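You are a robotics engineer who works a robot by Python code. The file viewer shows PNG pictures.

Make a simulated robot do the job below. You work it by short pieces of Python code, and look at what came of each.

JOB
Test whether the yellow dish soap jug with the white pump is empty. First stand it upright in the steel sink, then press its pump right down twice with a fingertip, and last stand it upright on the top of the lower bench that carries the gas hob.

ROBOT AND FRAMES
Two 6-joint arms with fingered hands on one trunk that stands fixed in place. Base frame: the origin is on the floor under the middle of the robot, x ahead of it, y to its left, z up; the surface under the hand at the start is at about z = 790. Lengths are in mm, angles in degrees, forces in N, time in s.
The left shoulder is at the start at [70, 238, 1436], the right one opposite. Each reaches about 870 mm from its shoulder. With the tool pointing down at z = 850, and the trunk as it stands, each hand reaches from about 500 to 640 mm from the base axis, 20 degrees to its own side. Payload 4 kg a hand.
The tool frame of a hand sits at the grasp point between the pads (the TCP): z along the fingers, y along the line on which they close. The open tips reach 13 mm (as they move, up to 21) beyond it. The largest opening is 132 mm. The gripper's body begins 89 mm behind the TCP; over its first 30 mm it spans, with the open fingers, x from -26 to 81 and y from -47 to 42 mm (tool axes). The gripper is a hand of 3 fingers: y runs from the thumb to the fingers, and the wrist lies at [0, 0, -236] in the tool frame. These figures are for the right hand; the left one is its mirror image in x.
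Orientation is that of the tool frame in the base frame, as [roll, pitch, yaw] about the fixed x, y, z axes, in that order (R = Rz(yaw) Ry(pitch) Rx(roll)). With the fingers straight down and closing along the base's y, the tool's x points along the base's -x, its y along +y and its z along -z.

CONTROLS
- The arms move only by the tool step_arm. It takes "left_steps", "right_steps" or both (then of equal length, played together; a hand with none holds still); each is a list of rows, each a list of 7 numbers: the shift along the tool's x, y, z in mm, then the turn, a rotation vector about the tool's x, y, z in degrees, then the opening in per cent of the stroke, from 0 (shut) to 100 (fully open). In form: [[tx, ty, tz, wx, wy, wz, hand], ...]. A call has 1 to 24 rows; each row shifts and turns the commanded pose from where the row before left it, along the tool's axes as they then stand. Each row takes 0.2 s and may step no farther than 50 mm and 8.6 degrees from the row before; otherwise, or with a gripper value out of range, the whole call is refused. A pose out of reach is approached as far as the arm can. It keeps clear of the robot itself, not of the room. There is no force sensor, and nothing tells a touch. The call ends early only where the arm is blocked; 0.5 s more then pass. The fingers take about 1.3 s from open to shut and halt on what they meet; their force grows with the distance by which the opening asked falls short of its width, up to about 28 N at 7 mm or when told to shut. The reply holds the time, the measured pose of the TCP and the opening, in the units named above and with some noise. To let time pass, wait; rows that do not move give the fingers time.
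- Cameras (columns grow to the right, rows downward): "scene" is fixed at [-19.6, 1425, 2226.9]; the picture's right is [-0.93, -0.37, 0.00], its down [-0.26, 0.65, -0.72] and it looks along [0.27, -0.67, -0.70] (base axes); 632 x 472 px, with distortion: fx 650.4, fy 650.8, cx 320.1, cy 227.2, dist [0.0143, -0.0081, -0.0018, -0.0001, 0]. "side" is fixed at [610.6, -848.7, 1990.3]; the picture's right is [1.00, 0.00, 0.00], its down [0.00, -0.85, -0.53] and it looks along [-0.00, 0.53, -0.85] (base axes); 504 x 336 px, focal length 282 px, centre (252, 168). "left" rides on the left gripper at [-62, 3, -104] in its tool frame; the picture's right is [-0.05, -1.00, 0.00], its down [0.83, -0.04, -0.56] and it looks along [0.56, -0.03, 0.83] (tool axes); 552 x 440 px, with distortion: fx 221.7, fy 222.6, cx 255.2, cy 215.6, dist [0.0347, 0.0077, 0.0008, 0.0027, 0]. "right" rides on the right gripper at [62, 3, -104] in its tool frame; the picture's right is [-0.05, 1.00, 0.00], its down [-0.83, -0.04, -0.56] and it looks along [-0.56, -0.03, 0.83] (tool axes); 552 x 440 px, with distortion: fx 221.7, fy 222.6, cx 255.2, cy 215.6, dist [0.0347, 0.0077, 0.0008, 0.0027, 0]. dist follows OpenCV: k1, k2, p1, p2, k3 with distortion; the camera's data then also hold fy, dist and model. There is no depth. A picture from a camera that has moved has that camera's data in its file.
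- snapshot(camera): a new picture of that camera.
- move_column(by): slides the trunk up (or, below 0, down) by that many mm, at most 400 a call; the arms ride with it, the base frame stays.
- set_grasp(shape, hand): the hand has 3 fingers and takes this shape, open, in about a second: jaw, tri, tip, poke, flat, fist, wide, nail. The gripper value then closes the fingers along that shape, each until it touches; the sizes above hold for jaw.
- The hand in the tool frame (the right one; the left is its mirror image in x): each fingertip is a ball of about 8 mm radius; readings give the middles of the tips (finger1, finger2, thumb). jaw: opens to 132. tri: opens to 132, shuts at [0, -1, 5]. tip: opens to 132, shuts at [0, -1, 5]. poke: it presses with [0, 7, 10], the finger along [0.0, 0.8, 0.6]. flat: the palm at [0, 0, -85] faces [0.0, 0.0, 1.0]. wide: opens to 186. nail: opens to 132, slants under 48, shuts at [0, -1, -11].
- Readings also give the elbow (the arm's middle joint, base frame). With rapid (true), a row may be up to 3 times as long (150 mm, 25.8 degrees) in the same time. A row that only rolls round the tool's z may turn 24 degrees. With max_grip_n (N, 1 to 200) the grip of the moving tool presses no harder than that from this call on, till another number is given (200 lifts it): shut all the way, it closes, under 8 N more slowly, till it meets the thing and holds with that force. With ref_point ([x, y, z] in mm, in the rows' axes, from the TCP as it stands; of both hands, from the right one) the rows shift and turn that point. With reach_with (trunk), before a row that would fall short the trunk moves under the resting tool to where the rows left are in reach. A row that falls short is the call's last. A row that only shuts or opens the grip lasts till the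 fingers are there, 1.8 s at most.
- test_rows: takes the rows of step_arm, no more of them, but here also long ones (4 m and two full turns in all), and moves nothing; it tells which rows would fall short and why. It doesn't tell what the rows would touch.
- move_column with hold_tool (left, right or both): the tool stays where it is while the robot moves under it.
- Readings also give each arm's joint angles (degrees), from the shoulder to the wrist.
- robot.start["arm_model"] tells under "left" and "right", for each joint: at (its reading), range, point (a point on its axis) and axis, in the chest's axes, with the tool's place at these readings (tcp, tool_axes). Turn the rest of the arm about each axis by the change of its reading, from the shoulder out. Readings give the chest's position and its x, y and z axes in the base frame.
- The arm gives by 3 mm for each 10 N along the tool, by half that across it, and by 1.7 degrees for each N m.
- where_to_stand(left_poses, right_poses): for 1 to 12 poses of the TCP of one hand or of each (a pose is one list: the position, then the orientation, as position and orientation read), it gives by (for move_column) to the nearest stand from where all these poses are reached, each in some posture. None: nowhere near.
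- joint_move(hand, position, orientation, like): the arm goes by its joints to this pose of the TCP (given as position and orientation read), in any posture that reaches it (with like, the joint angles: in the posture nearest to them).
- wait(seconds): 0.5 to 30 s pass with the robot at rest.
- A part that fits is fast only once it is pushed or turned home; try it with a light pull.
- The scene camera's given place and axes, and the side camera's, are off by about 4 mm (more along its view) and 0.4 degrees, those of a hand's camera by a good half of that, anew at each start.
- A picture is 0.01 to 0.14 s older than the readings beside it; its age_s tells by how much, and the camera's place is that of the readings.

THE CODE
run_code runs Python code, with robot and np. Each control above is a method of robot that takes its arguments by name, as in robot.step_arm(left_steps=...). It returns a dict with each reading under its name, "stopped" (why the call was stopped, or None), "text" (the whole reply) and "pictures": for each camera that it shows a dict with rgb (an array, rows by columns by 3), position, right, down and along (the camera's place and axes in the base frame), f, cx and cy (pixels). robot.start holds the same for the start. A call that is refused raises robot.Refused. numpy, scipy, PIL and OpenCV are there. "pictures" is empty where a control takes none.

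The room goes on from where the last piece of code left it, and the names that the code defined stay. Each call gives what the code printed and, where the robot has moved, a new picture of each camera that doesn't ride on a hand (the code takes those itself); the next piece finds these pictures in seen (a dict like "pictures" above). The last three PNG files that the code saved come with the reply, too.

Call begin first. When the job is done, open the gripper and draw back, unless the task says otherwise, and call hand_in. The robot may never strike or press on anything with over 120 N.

Request:
begin()

```text
The code runs in /workdir/runs/start0.
clock: 0.0
left_position: [412.0, 362.1, 1265.5]
left_orientation: [-179.9, 0.0, -180.0]
left_opening: 131.7
left_shape: jaw
left_fingertips: [[-12.2, 73.9, 5.7], [12.3, 74.5, 5.1], [0.3, -74.6, 4.1]]
left_joint angles: [-12.0, 137.7, 0.0, 121.0, -52.1, 56.5, -65.5]
left_elbow: [149.6, 451.8, 1659.6]
right_position: [656.7, -236.2, 1160.0]
right_orientation: [-180.0, -0.1, -179.9]
right_opening: 131.7
right_shape: jaw
right_fingertips: [[12.8, 74.0, 4.9], [-12.4, 73.8, 5.1], [0.0, -75.3, 3.8]]
right_joint angles: [57.3, 0.0, 0.0, 58.5, 0.0, -115.7, -90.0]
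right_elbow: [356.8, -238.4, 1287.0]
trunk travel left (down, up): [-882.0, 58.0]
chest position: [4.6, 0.8, 1436.9]
chest axes: [[1.0, 0.0, -0.0029], [0.0, 1.0, -0.0007], [0.0029, 0.0007, 1.0]]
at 0 s; pictures: scene, side
```

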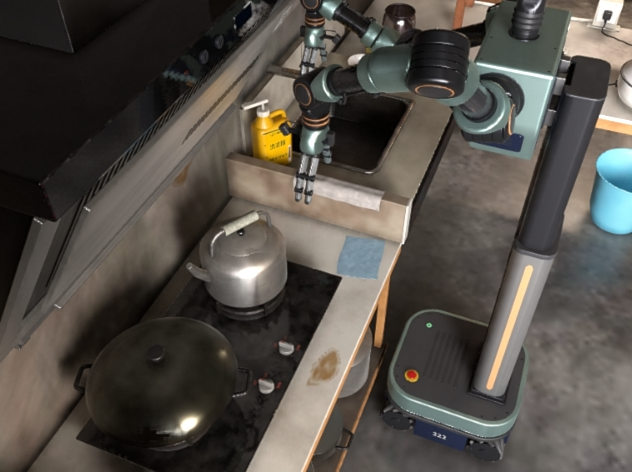

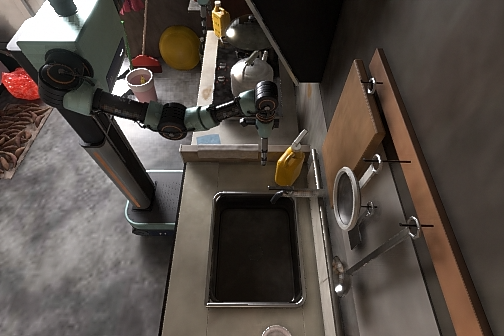

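```python
from PIL import Image
import json
print(robot.start.keys())
print(robot.start['arm_model'])
def save(p,name,s=2,crop=None):
    im=Image.fromarray(np.asarray(p['rgb']).astype(np.uint8))
    if crop: im=im.crop(crop)
    im=im.resize((int(im.width*s),int(im.height*s)),Image.LANCZOS); im.save(name)
P={}
for c in ['left','right','scene','side']:
    r=robot.snapshot(camera=c)
    P[c]=r['pictures'][c]
    print(c,{k:v for k,v in P[c].items() if k!='rgb'})
save(P['left'],'l.png');save(P['right'],'r.png');save(P['scene'],'s.png')
```

```text
dict_keys(['stopped', 'text', 'clock', 'left_position', 'left_orientation', 'left_opening', 'left_shape', 'left_fingertips', 'left_joint angles', 'left_elbow', 'right_position', 'right_orientation', 'right_opening', 'right_shape', 'right_fingertips', 'right_joint angles', 'right_elbow', 'trunk travel left (down, up)', 'chest position', 'chest axes', 'pictures', 'arm_model'])
{'left': {'at': [-11.98, 137.74, 0.0, 120.95, -52.05, 56.5, -65.51], 'range': [[-66.0, 170.0], [-23.0, 147.0], [0.0, 0.0], [2.0, 144.0], [-164.0, 164.0], [-115.0, 115.0], [-172.0, 172.0]], 'point': [[65.8, 166.9, 0.7], [65.8, 236.7, 0.8], [80.4, 301.3, 70.5], [143.6, 452.1, 227.0], [239.5, 434.5, 187.1], [402.8, 360.3, 69.5], [403.1, 360.4, 14.5]], 'axis': [[0.0, -1.0, -0.0007], [0.9788, 0.0001, -0.2047], [0.0, 0.0, 0.0], [-0.1377, 0.7405, -0.6578], [-0.7615, 0.3455, 0.5484], [0.4148, 0.9099, 0.0027], [-0.0051, -0.0007, 1.0]], 'slides': [False, False, False, False, False, False, False], 'tcp': [404.0, 360.5, -166.9], 'tool_axes': [[-1.0, 0.0003, -0.0051], [0.0003, 1.0, 0.0007], [0.0051, 0.0007, -1.0]]}, 'right': {'at': [57.31, 0.0, 0.0, 58.51, -0.01, -115.71, -90.01], 'range': [[-66.0, 170.0], [-23.0, 147.0], [0.0, 0.0], [2.0, 144.0], [-164.0, 164.0], [-115.0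, 115.0], [-172.0, 172.0]], 'point': [[65.8, -168.9, 0.5], [65.8, -238.7, 0.5], [146.9, -238.6, -51.2], [352.2, -238.6, -146.6], [456.0, -238.6, -129.3], [648.8, -238.6, -35.3], [649.1, -238.6, -90.3]], 'axis': [[0.0, -1.0, -0.0007], [-0.5376, 0.0006, -0.8432], [0.0, 0.0, 0.0], [0.0, -1.0, -0.0007], [0.8989, -0.0003, 0.4381], [-0.0001, -1.0, -0.0005], [0.0048, 0.0005, -1.0]], 'slides': [False, False, False, False, False, False, False], 'tcp': [650.0, -238.5, -271.7], 'tool_axes': [[-1.0, 0.0, -0.0048], [0.0, 1.0, 0.0005], [0.0048, 0.0005, -1.0]]}}
left {'position': array([ 472.8,  365.7, 1371.4]), 'right': array([ 5.180e-02, -9.987e-01, -4.000e-04]), 'down': array([-0.8296, -0.0432,  0.5568]), 'along': array([-0.556 , -0.0285, -0.8307]), 'f': 221.7, 'cx': 255.2, 'cy': 215.6, 'fy': 222.6, 'dist': array([0.0347, 0.0077, 0.0008, 0.0027, 0.    ]), 'model': 'radial', 'age_s': 0.036}
right {'position': array([ 594.9, -232.6, 1264.4]), 'right': array([ 5.220e-02,  9.987e-01, -4.000e-04]), 'down': array([ 0.8325, -0.0433,  0.5523]), 'along': array([ 0.5515, -0.0292, -0.8337]), 'f': 221.7, 'cx': 255.2, 'cy': 215.6, 'fy': 222.6, 'dist': array([0.0347, 0.0077, 0.0008, 0.0027, 0.    ]), 'model': 'radial', 'age_s': 0.051}
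scene {'position': array([ -19.6, 1425. , 2226.9]), 'right': array([-0.9275, -0.3738,  0.    ]), 'down': array([-0.2605,  0.6465, -0.717 ]), 'along': array([ 0.268 , -0.6651, -0.697 ]), 'f': 650.4, 'cx': 320.1, 'cy': 227.2, 'fy': 650.8, 'dist': array([ 0.0143, -0.0081, -0.0018, -0.0001,  0.    ]), 'model': 'radial', 'age_s': 0.052}
side {'position': array([ 610.6, -848.7, 1990.3]), 'right': array([1.    , 0.0035, 0.    ]), 'down': array([ 0.003 , -0.8495, -0.5276]), 'along': array([-0.0019,  0.5276, -0.8495]), 'f': 281.6, 'cx': 252.0, 'cy': 168.0, 'age_s': 0.025}
at 0 s; pictures: l.png, r.png, s.png
```

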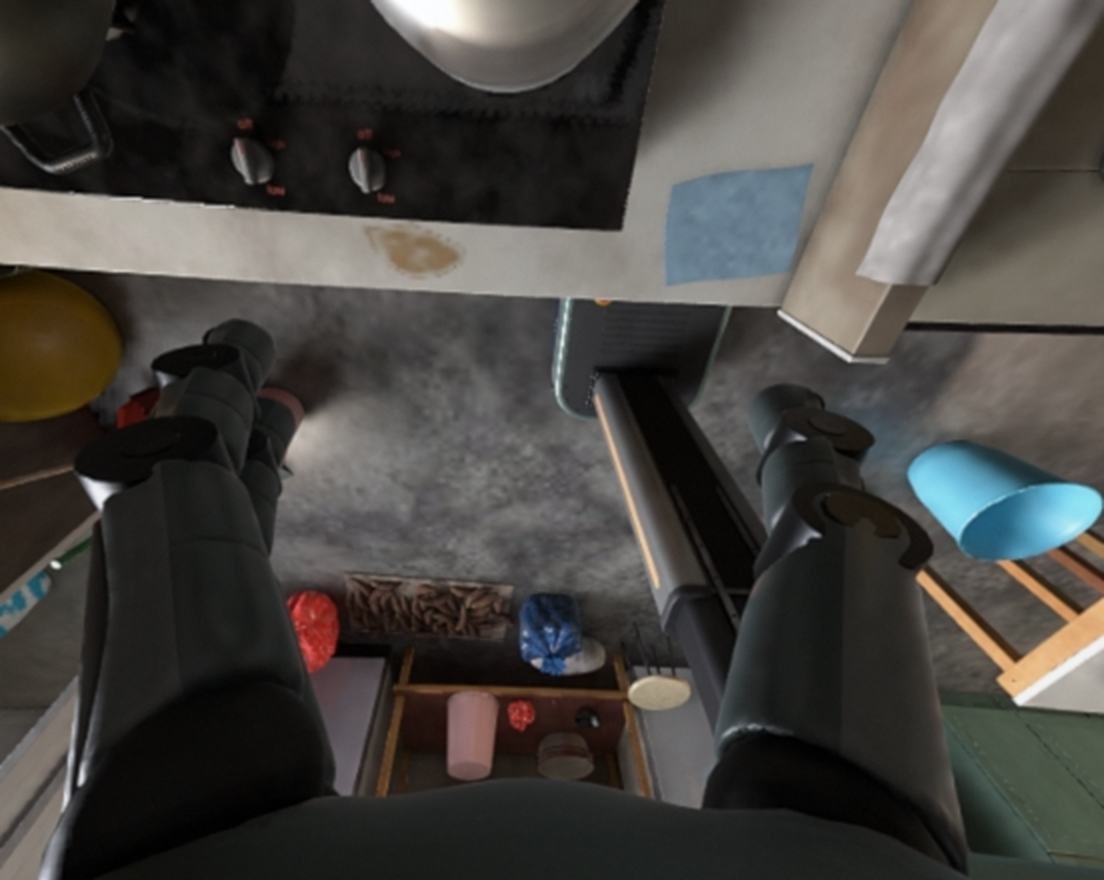

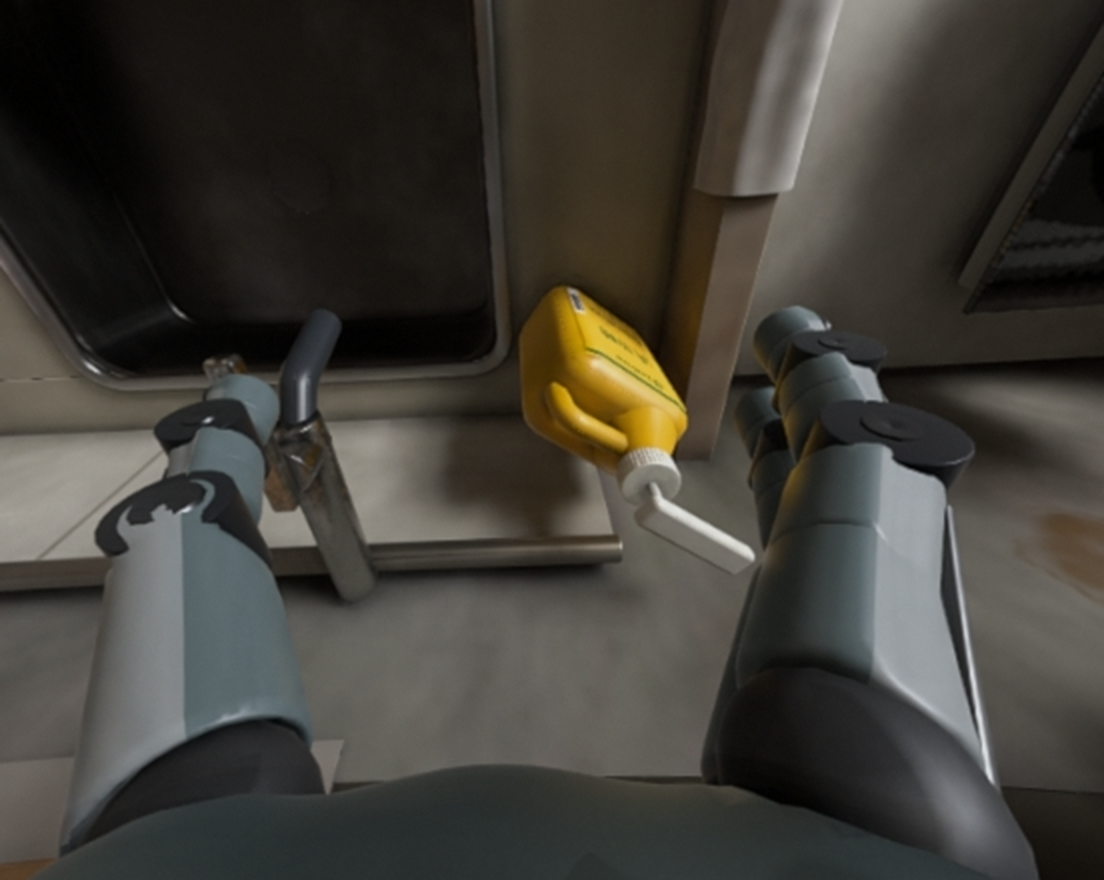

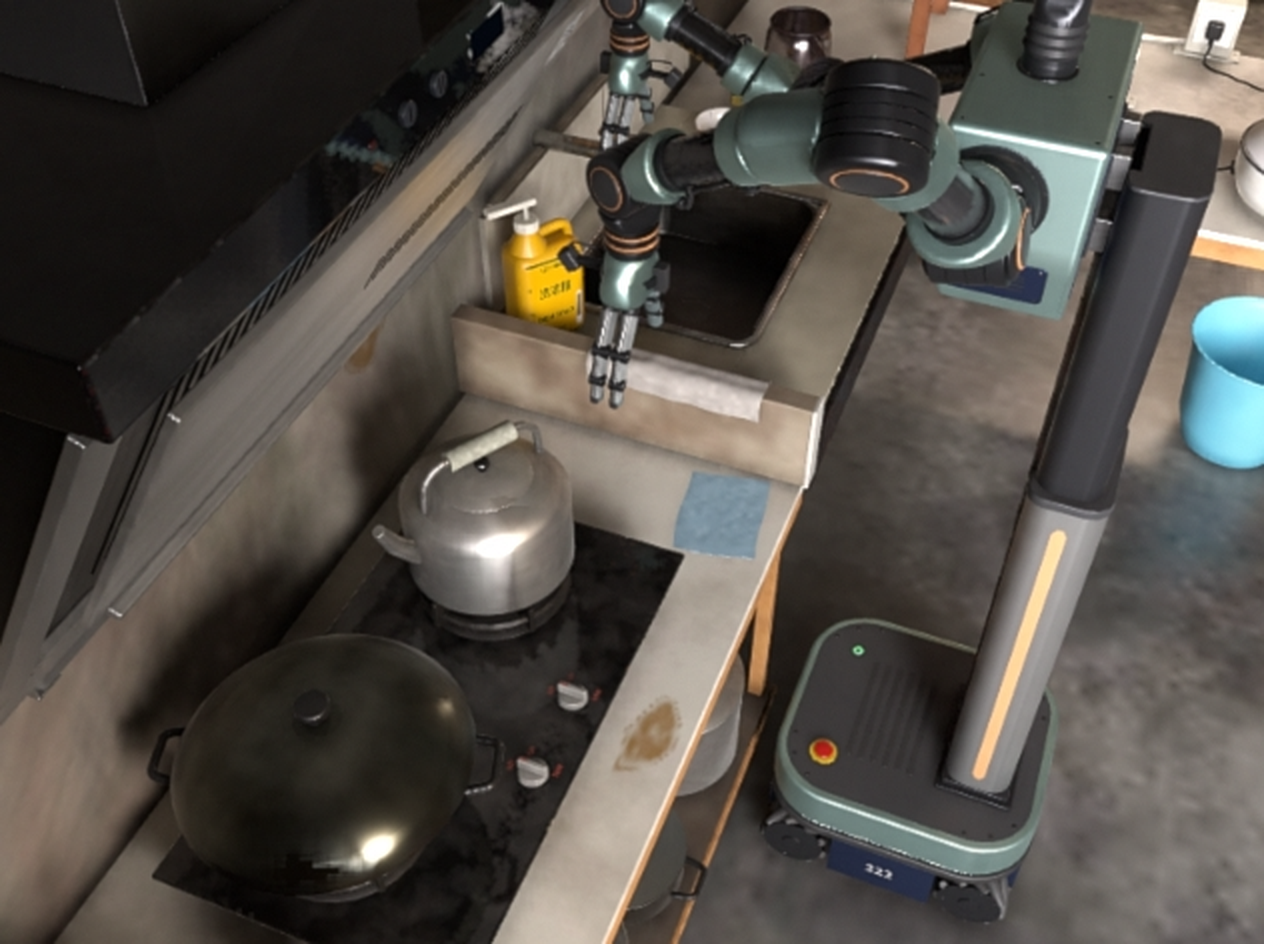

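```python
import cv2
from scipy.spatial.transform import Rotation as Rot
def K(p): return np.array([[p['f'],0,p['cx']],[0,p.get('fy',p['f']),p['cy']],[0,0,1.]])
def D(p): return np.array(p.get('dist',np.zeros(5)),float)
def A(p): return np.array([p['right'],p['down'],p['along']],float)
def ray(p,u,v):
    n=cv2.undistortPoints(np.array([[[u,v]]],float),K(p),D(p))[0,0]
    d=A(p).T@np.array([n[0],n[1],1.]); return np.array(p['position'],float),d/np.linalg.norm(d)
def proj(p,X):
    X=np.atleast_2d(np.array(X,float)); c=(X-np.array(p['position']))@A(p).T
    return cv2.projectPoints(c,np.zeros(3),np.zeros(3),K(p),D(p))[0][:,0]
def atz(p,u,v,z):
    o,d=ray(p,u,v); return o+d*(z-o[2])/d[2]
def tri(*obs):
    M=np.zeros((3,3));b=np.zeros(3);rs=[]
    for p,u,v in obs:
        o,d=ray(p,u,v);Q=np.eye(3)-np.outer(d,d);w=1
        M+=Q;b+=Q@o;rs.append((o,Q))
    X=np.linalg.solve(M,b)
    return X.round(1),[round(float(np.linalg.norm(Q@(X-o))),1) for o,Q in rs]
from PIL import ImageDraw
def zoom(p,name,box,s=6,grid=10,gamma=1.0,pts=None):
    a=np.asarray(p['rgb']).astype(float)
    a=(255*(a/255)**gamma).astype(np.uint8)
    im=Image.fromarray(a).crop(box); im=im.resize((im.width*s,im.height*s),Image.BICUBIC)
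    d=ImageDraw.Draw(im)
    for u in range((box[0]//grid+1)*grid,box[2],grid):
        x=(u-box[0]+.5)*s; d.line([x,0,x,8],fill=(0,255,255)); d.text((x-8,9),str(u),fill=(0,255,255))
    for v in range((box[1]//grid+1)*grid,box[3],grid):
        y=(v-box[1]+.5)*s; d.line([0,y,8,y],fill=(0,255,255)); d.text((10,y-5),str(v),fill=(0,255,255))
    for u in range((box[0]//grid+1)*grid,box[2],grid):
        for v in range((box[1]//grid+1)*grid,box[3],grid):
            x=(u-box[0]+.5)*s;y=(v-box[1]+.5)*s; d.ellipse([x-1,y-1,x+1,y+1],fill=(0,255,255))
    if pts is not None:
        for q in proj(p,pts):
            x=(q[0]-box[0]+.5)*s;y=(q[1]-box[1]+.5)*s; d.ellipse([x-2,y-2,x+2,y+2],fill=(255,0,0))
    im.save(name)
zoom(P['side'],'a.png',(170,110,350,330),5,gamma=.7)
zoom(P['scene'],'b.png',(215,60,430,290),5,gamma=.8)
zoom(P['right'],'c.png',(230,120,400,310),6,gamma=.8)
```

```text
at 0 s; pictures: a.png, b.png, c.png
```

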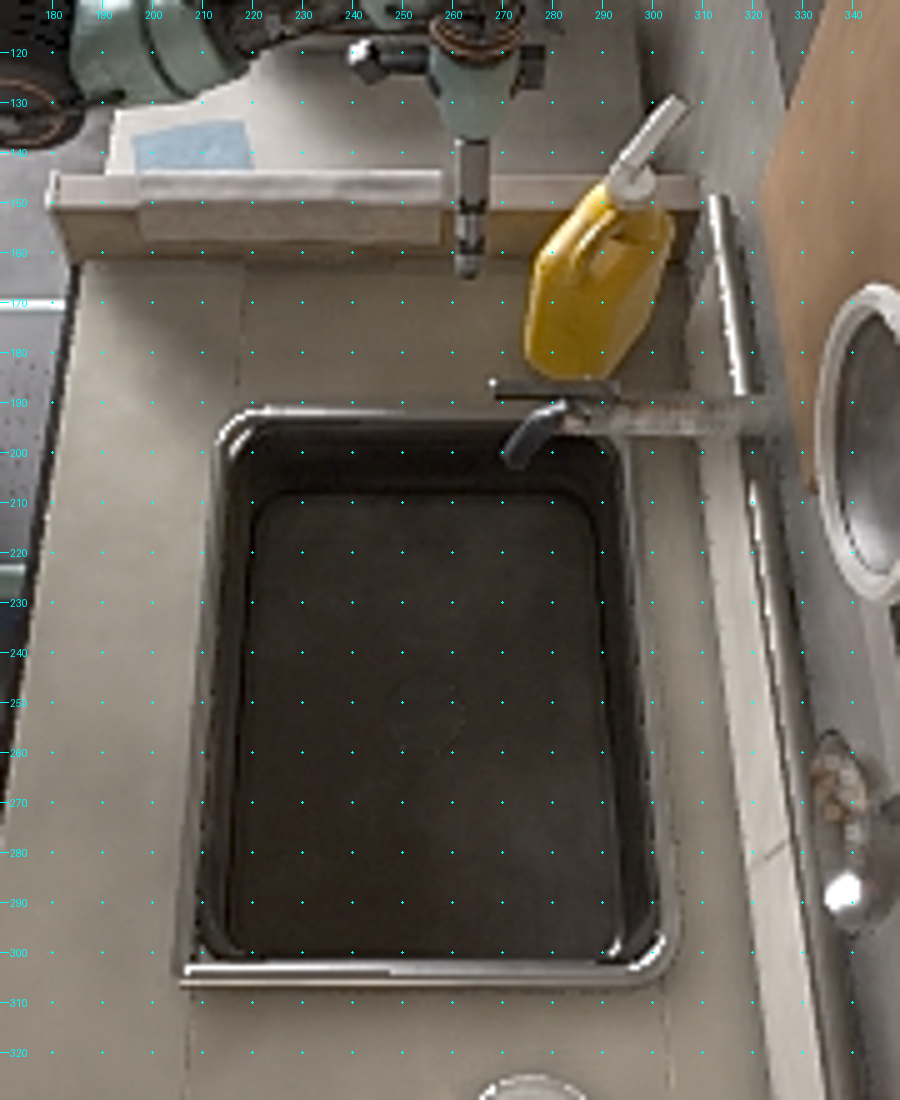

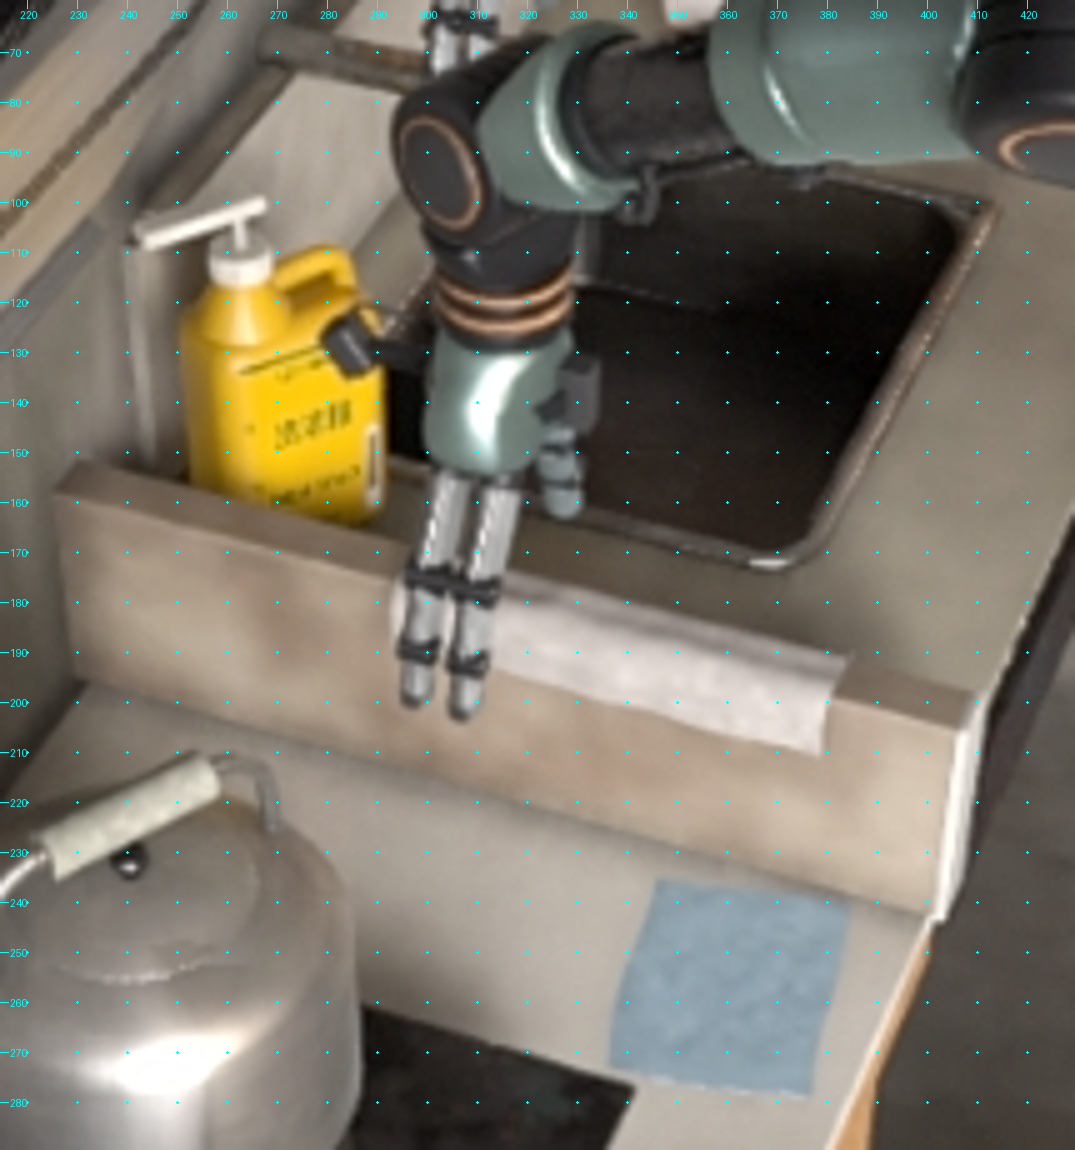

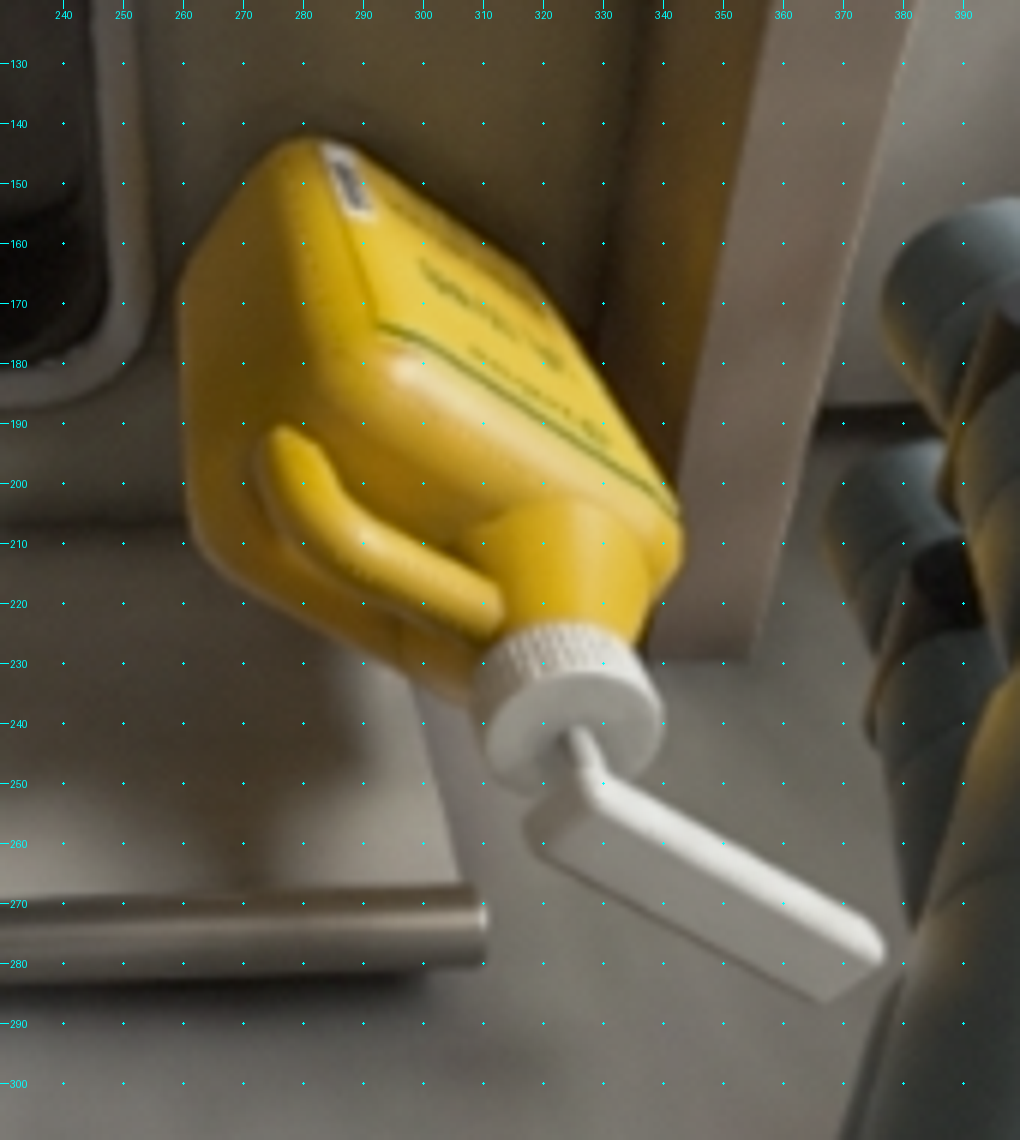

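```python
sc,sd,rr,ll=P['scene'],P['side'],P['right'],P['left']
print('cap top ctr',tri((sc,262.7,108.8),(sd,296,146),(rr,325,241.5)))
print('spout tip',tri((sc,243,107),(sd,305.5,129.5),(rr,372,282.5)))
print('head back',tri((sc,267.5,100),(sd,293,143.5),(rr,323,257)))
print('handle bend',tri((sc,282,110),(sd,288,156),(rr,287,213)))
print('ledge top front corner (y+)',tri((sc,406.5,205),(sd,180,144.5),(ll,428,181)))
print('ledge top back corner (y+)',tri((sc,225.5,158),(sd,309,145),(rr,354,229)))
print('ledge top back corner (y-)',tri((sc,230,151),(sd,310,151),(rr,337,229)))
print('cloth corners',tri((sc,377,278.5),(ll,333.5,142.5),(sd,196,136.5)),tri((sc,336.5,273),(ll,336,92.5),(sd,218.5,133.5)))
print('hob corner',tri((sc,342,277),(ll,311,115)))
print('sink rim',[atz(sd,u,v,790).round() for u,v in [(214,192),(295,193),(206,305),(305,305)]])
print('sink rim',[atz(sc,u,v,790).round() for u,v in [(375,174),(414,100)]])
print('sink rim',[atz(rr,u,v,790).round() for u,v in [(254,187),(45,195)]])
print('sink bottom corner',tri((sd,292.5,300),(rr,88,157)))
print('tap tip',tri((sd,272.5,202),(rr,163,158)))
print('tap elbow',tri((sd,283,193),(rr,149,210)))
print('tap wall',tri((sd,321,193),(rr,180,295),(sc,267,68)))
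```

```text
cap top ctr (array([ 800.2, -145.9, 1035.2]), [12.6, 7.4, 6.3])
spout tip (array([ 840.7,  -87.6, 1069.5]), [10.1, 8.1, 6.0])
head back (array([ 786.8, -157.4, 1069. ]), [11.2, 11.6, 4.2])
handle bend (array([ 760.1, -192.1, 1018.9]), [5.6, 5.5, 7.8])
ledge top front corner (y+) (array([272.3, -35.6, 898.5]), [12.7, 11.5, 1.3])
ledge top back corner (y+) (array([892.5, -34.9, 890.1]), [12.5, 8.8, 6.9])
ledge top back corner (y-) (array([892.8, -70.9, 891.5]), [14.5, 8.2, 8.3])
cloth corners (array([302. , 139.5, 735.1]), [8.9, 3.2, 10.6]) (array([424.5, 164.1, 733.2]), [8.9, 1.9, 8.2])
hob corner (array([386.8, 234.1, 806.1]), [4.8, 4.8])
sink rim [array([ 427., -238.,  790.]), array([ 813., -242.,  790.]), array([ 433., -725.,  790.]), array([ 814., -724.,  790.])]
sink rim [array([ 455., -262.,  790.]), array([ 458., -755.,  790.])]
sink rim [array([ 828., -248.,  790.]), array([ 825., -741.,  790.])]
sink bottom corner (array([ 779.4, -693.2,  671. ]), [3.6, 3.6])
tap tip (array([ 692.4, -367.9,  958.9]), [1.3, 1.3])
tap elbow (array([ 727.5, -367.3, 1038.8]), [1.9, 1.9])
tap wall (array([ 883.1, -364.5, 1044. ]), [15.4, 1.3, 16.6])
at 0 s; pictures: none, as the robot has not moved
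```

```python
S={'r':robot.start}
def upd(r):
    S['r']=r; return r
def pose(h,r=None):
    r=r or S['r']
    return np.array(r[h+'_position'],float),Rot.from_euler('xyz',r[h+'_orientation'],degrees=True).as_matrix()
OP={'left':100,'right':100}
def mkrows(p0,R0,p1,R1,op,step=30,astep=6):
    p1=np.array(p1,float)
    rv=Rot.from_matrix(R0.T@R1).as_rotvec()
    n=int(max(1,np.ceil(np.linalg.norm(p1-p0)/step),np.ceil(np.degrees(np.linalg.norm(rv))/astep)))
    rows=[];R=R0.copy()
    for i in range(n):
        t=R.T@((p1-p0)/n)
        rows.append([*map(float,t),*map(float,np.degrees(rv/n)),float(op)])
        R=R@Rot.from_rotvec(rv/n).as_matrix()
    return rows
def show(h,r=None):
    r=r or S['r']
    print(h,r[h+'_position'],r[h+'_orientation'],'open',r[h+'_opening'],'q',r[h+'_joint angles'],'elbow',r[h+'_elbow'],'chest z',r['chest position'][2],'stopped',r['stopped'])
def go(h,p1,R1=None,op=None,step=30,astep=6,quiet=False,**kw):
    p0,R0=pose(h)
    if R1 is None:R1=R0
    if op is not None: OP[h]=op
    rows=mkrows(p0,R0,p1,R1,OP[h],step,astep)
    for i in range(0,len(rows),24):
        r=upd(robot.step_arm(**{h+'_steps':rows[i:i+24]},**kw))
        if r['stopped']: print('STOP',r['text']);break
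    if not quiet: show(h)
    return r
def test(h,path):
    p0,R0=pose(h);rows=[]
    for p1,R1 in path:
        p1=np.array(p1,float)
        rows.append([*map(float,R0.T@(p1-p0)),*map(float,np.degrees(Rot.from_matrix(R0.T@R1).as_rotvec())),float(OP[h])]);p0,R0=p1,R1
    r=robot.test_rows(**{h+'_steps':rows}); print(r['text']); return r
Rdown=np.diag([-1.,1,-1])
def Rt(yaw,tilt=0,roll=0):
    # tool z tilted toward the heading yaw by tilt
    return (Rot.from_euler('z',yaw,degrees=True)*Rot.from_euler('y',-tilt,degrees=True)).as_matrix()@Rdown@Rot.from_euler('z',roll,degrees=True).as_matrix()
def snap(c):
    r=upd(robot.snapshot(camera=c)); return r['pictures'][c]
print(Rt(0,30).round(2))
print('hood',tri((sd,298,83),(sc,236,103)),tri((sd,322,83),(sc,236,103)))
test('right',[((600,-236,1100),Rt(0,15)),((600,-300,1130),Rt(40,15)),((620,-60,1130),Rt(-20,10))])
```

```text
[[-0.87  0.    0.5 ]
 [ 0.    1.    0.  ]
 [-0.5   0.   -0.87]]
hood (array([ 792.8,   56.7, 1191.6]), [3.6, 3.6]) (array([ 848.3,   31.3, 1188.2]), [46.3, 46.3])
right hand would fall short: row 3 (row 3: the arm would meet the robot's body; short by 73.0 mm and 18.0 degrees; the last pose is in reach with the trunk moved by -400.0 mm; with reach_with the robot looks for a place from which the rows are in reach)
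right fingertips at the last pose, as now bent (base frame): [[634.0, 12.0, 1124.0], [656.0, 4.0, 1128.0], [594.0, -132.0, 1127.0]]
at 0 s; pictures: scene, side
```

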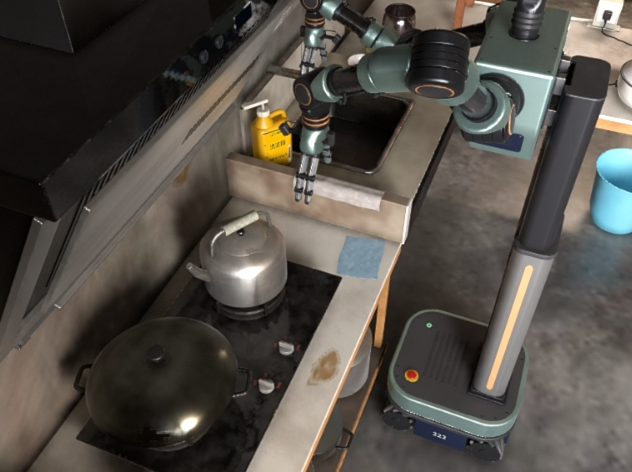

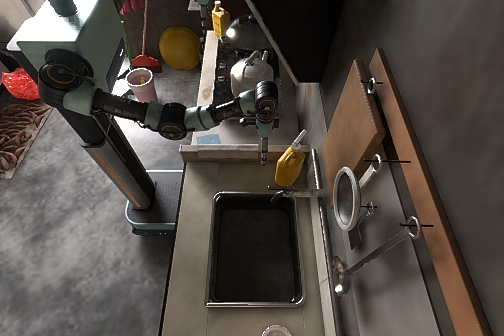

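```python
V=[]
go('right',(620,-236,1090),Rt(0,15)); V.append(snap('right'))
go('right',(640,-300,1140),Rt(45,15)); V.append(snap('right'))
save(V[0],'a.png');save(V[1],'b.png')
```

```text
right [615.9, -237.9, 1090.4] [179.9, 15.0, 179.8] open 131.7 q [32.6, 0.0, 0.0, 88.8, 0.1, -106.2, -89.9] elbow [268.9, -236.8, 1182.8] chest z 1435.4 stopped None
Traceback (most recent call last):
  File "code5", line 4, in <module>
    go('right',(640,-300,1140),Rt(45,15)); V.append(snap('right'))
    ~~^^^^^^^^^^^^^^^^^^^^^^^^^^^^^^^^^^^
  File "code4", line 23, in go
    p0,R0=pose(h)
          ~~~~^^^
  File "code4", line 7, in pose
    return np.array(r[h+'_position'],float),Rot.from_euler('xyz',r[h+'_orientation'],degrees=True).as_matrix()
                    ~^^^^^^^^^^^^^^^
KeyError: 'right_position'
at 2 s; pictures: scene, side
```

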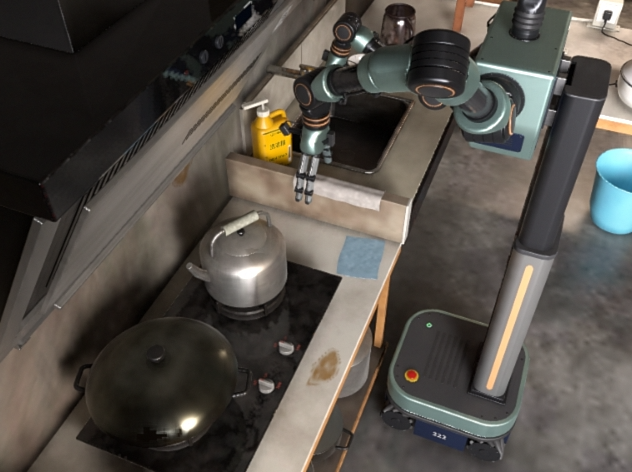

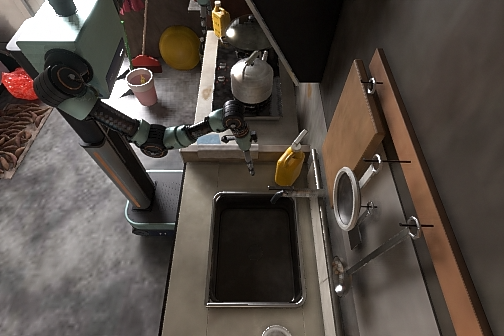

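```python
def snap(c):
    return robot.snapshot(camera=c)['pictures'][c]
r=upd(robot.wait(seconds=0.5)); print(r['text'])
V=[snap('right')]
go('right',(640,-300,1140),Rt(45,15)); V.append(snap('right'))
save(V[0],'a.png');save(V[1],'b.png')
```

```text
clock: 2.3
left_position: [411.3, 361.7, 1265.7]
left_orientation: [-179.8, -0.1, -180.0]
left_opening: 131.7
left_shape: jaw
left_fingertips: [[-12.2, 73.9, 5.7], [12.3, 74.5, 5.1], [0.3, -74.6, 4.1]]
left_joint angles: [-12.1, 137.9, 0.0, 120.8, -51.9, 56.5, -65.7]
left_elbow: [149.6, 451.8, 1659.6]
right_position: [616.2, -237.6, 1090.3]
right_orientation: [179.9, 14.9, 179.8]
right_opening: 131.7
right_shape: jaw
right_fingertips: [[12.8, 74.0, 4.9], [-12.4, 73.8, 5.1], [0.0, -75.3, 3.8]]
right_joint angles: [32.6, 0.0, 0.0, 88.7, 0.1, -106.2, -89.9]
right_elbow: [268.9, -236.8, 1182.8]
trunk travel left (down, up): [-882.0, 58.0]
chest position: [4.2, 0.3, 1435.4]
chest axes: [[1.0, 0.0, -0.0025], [0.0, 1.0, -0.0007], [0.0025, 0.0007, 1.0]]
right [642.1, -299.4, 1139.1] [179.9, 15.2, -135.0] open 131.7 q [44.4, 14.3, 0.0, 75.7, 24.1, -109.7, -133.8] elbow [310.3, -315.2, 1236.4] chest z 1435.6 stopped None
at 5 s; pictures: scene, side, a.png, b.png
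```

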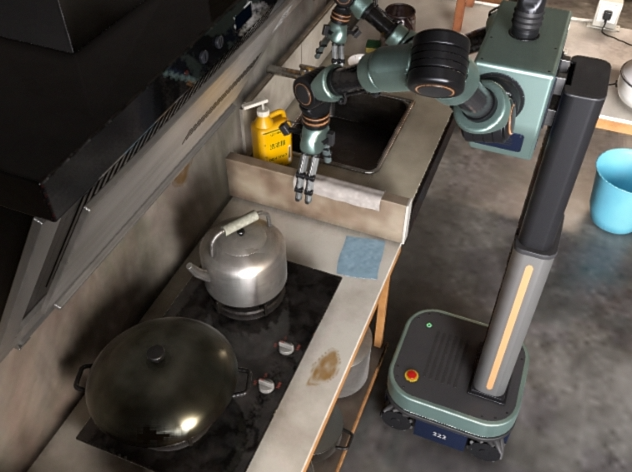

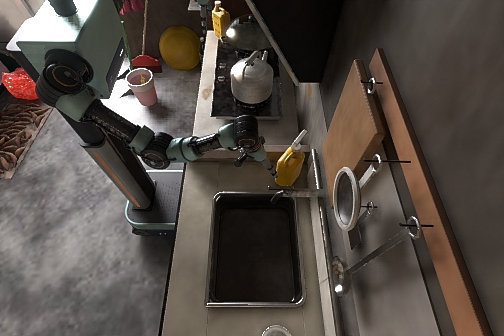

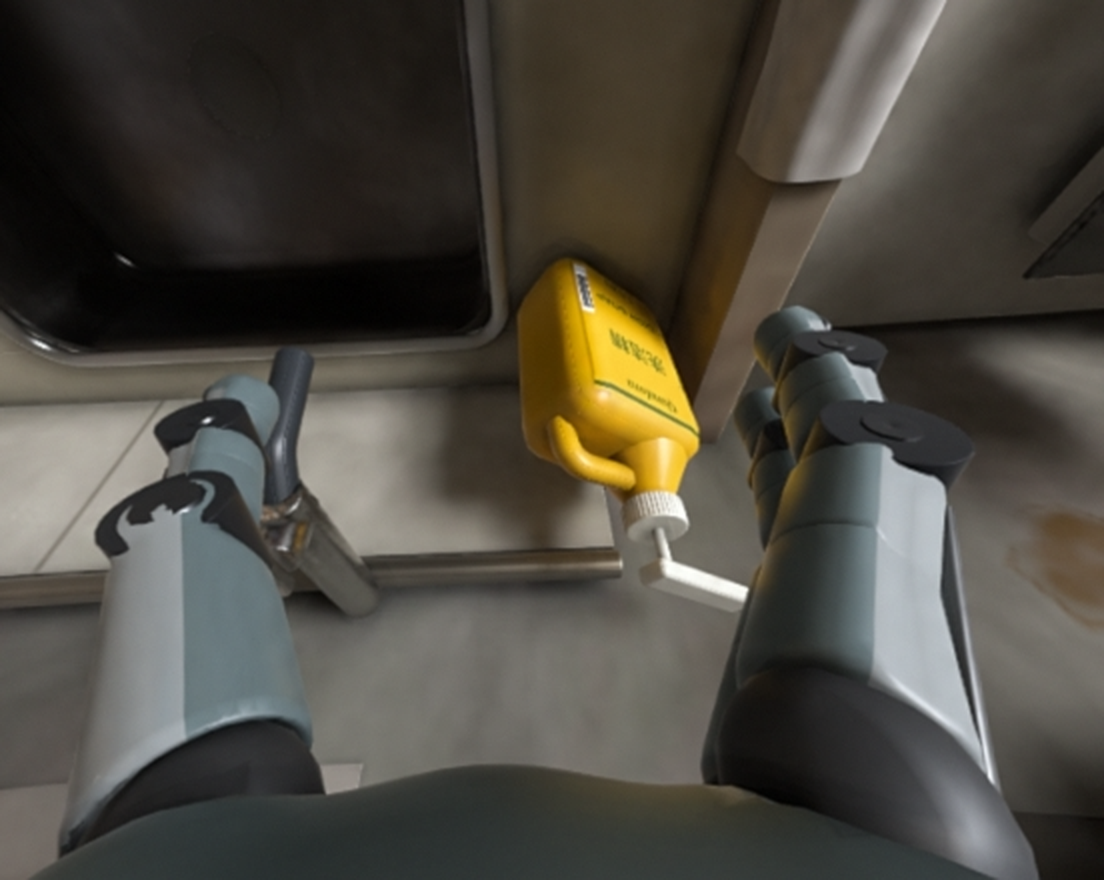

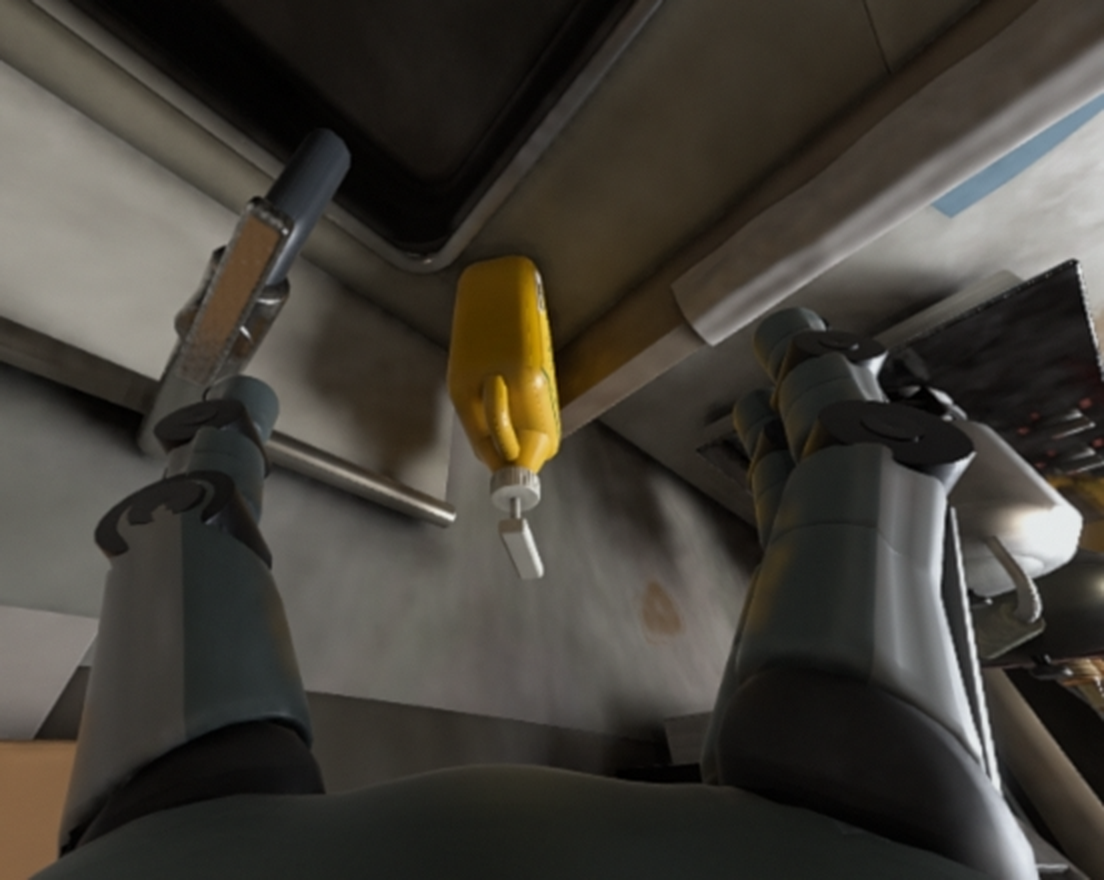

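```python
zoom(V[0],'a.png',(240,120,400,320),6,gamma=.8)
zoom(V[1],'b.png',(190,110,310,300),6,gamma=.7)
```

```text
at 5 s; pictures: a.png, b.png
```

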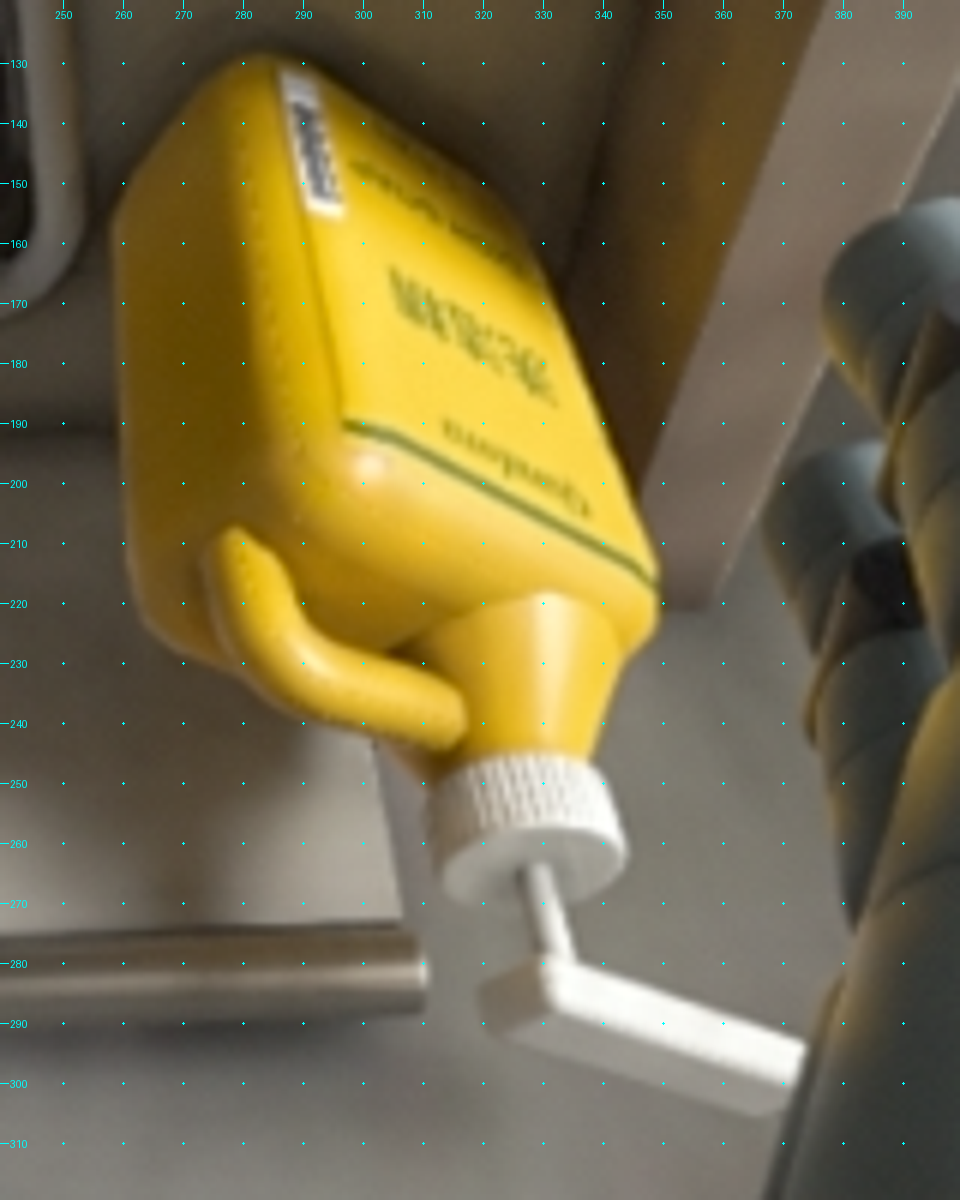

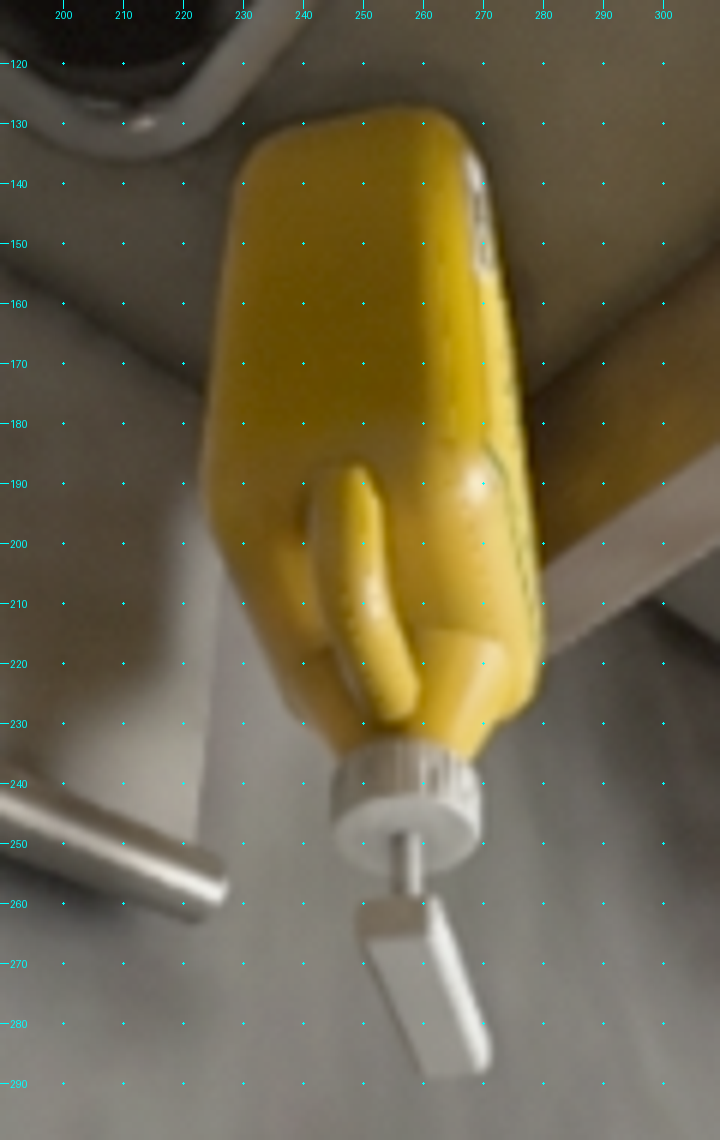

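```python
go('right',(660,-170,1130),Rt(10,10)); 
go('right',(690,-170,1150),Rt(30,0)); V.append(snap('right'))
save(V[2],'a.png')
```

```text
right [660.3, -170.2, 1132.5] [-179.8, 9.8, -170.1] open 131.7 q [47.5, -7.6, 0.0, 70.7, -4.7, -108.3, -96.6] elbow [324.5, -195.7, 1243.7] chest z 1435.4 stopped None
right [689.7, -170.2, 1147.7] [180.0, 0.1, -150.0] open 131.7 q [66.2, -6.4, 0.0, 38.6, -2.5, -104.5, -114.8] elbow [373.7, -201.1, 1335.4] chest z 1435.8 stopped None
at 9 s; pictures: scene, side, a.png
```

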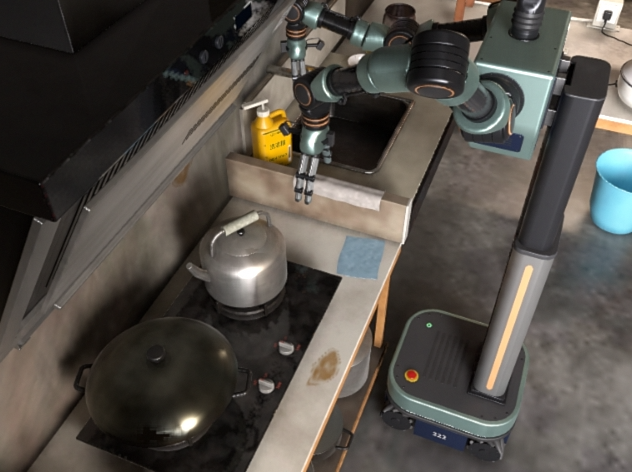

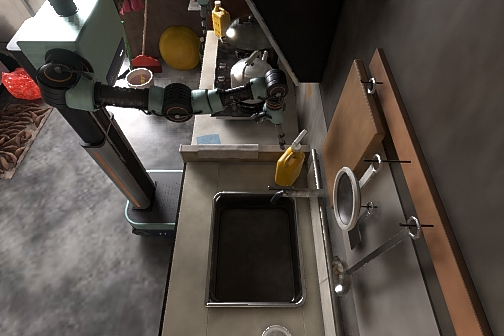

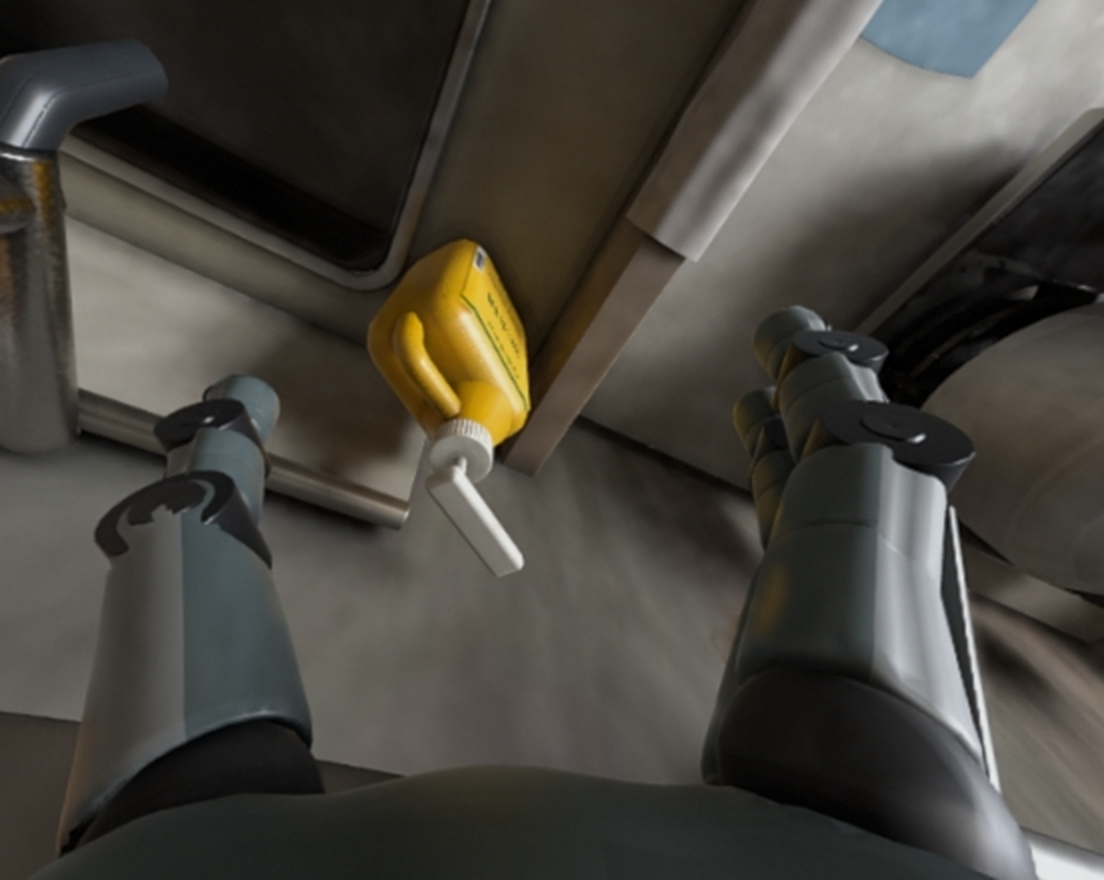

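```python
zoom(V[2],'a.png',(170,105,290,300),6,gamma=.8)
print('cap',tri((rr,325,241.5),(V[0],328.5,263.5),(V[1],257,248.5),(V[2],231,229.5)))
print('green line start',tri((rr,292.5,173.3),(V[0],296.7,190.3),(V[1],270.3,183.3),(V[2],231,147)))
print('barcode top',tri((rr,290,155.3),(V[0],294,155),(V[1],270.3,155.3),(V[2],240,135)))
print('pipe end',tri((rr,310,273.5),(V[0],310,281.5),(V[1],226,258),(V[2],202,257)))
print('ledge back corner y+',tri((rr,354,229),(V[0],357,221),(V[2],268,237.5)))
print('cloth corner on ledge',tri((rr,347.5,94),(V[0],369,76),(V[1],335.5,142.5),(V[2],313,107.5)))
```

```text
cap (array([ 802.2, -147.1, 1026.5]), [1.8, 0.2, 0.9, 0.9])
green line start (array([ 726.5, -186.6,  962.2]), [2.2, 0.8, 1.3, 0.8])
barcode top (array([ 728. , -179. ,  880.2]), [2.2, 1.4, 0.5, 1.2])
pipe end (array([ 869.7, -161.8, 1020.8]), [1.3, 0.8, 0.9, 2.2])
ledge back corner y+ (array([895.8, -35.7, 879.5]), [0.9, 1.7, 2.0])
cloth corner on ledge (array([643.4, -83.4, 838.2]), [2.2, 0.7, 1.1, 1.7])
at 9 s; pictures: a.png
```

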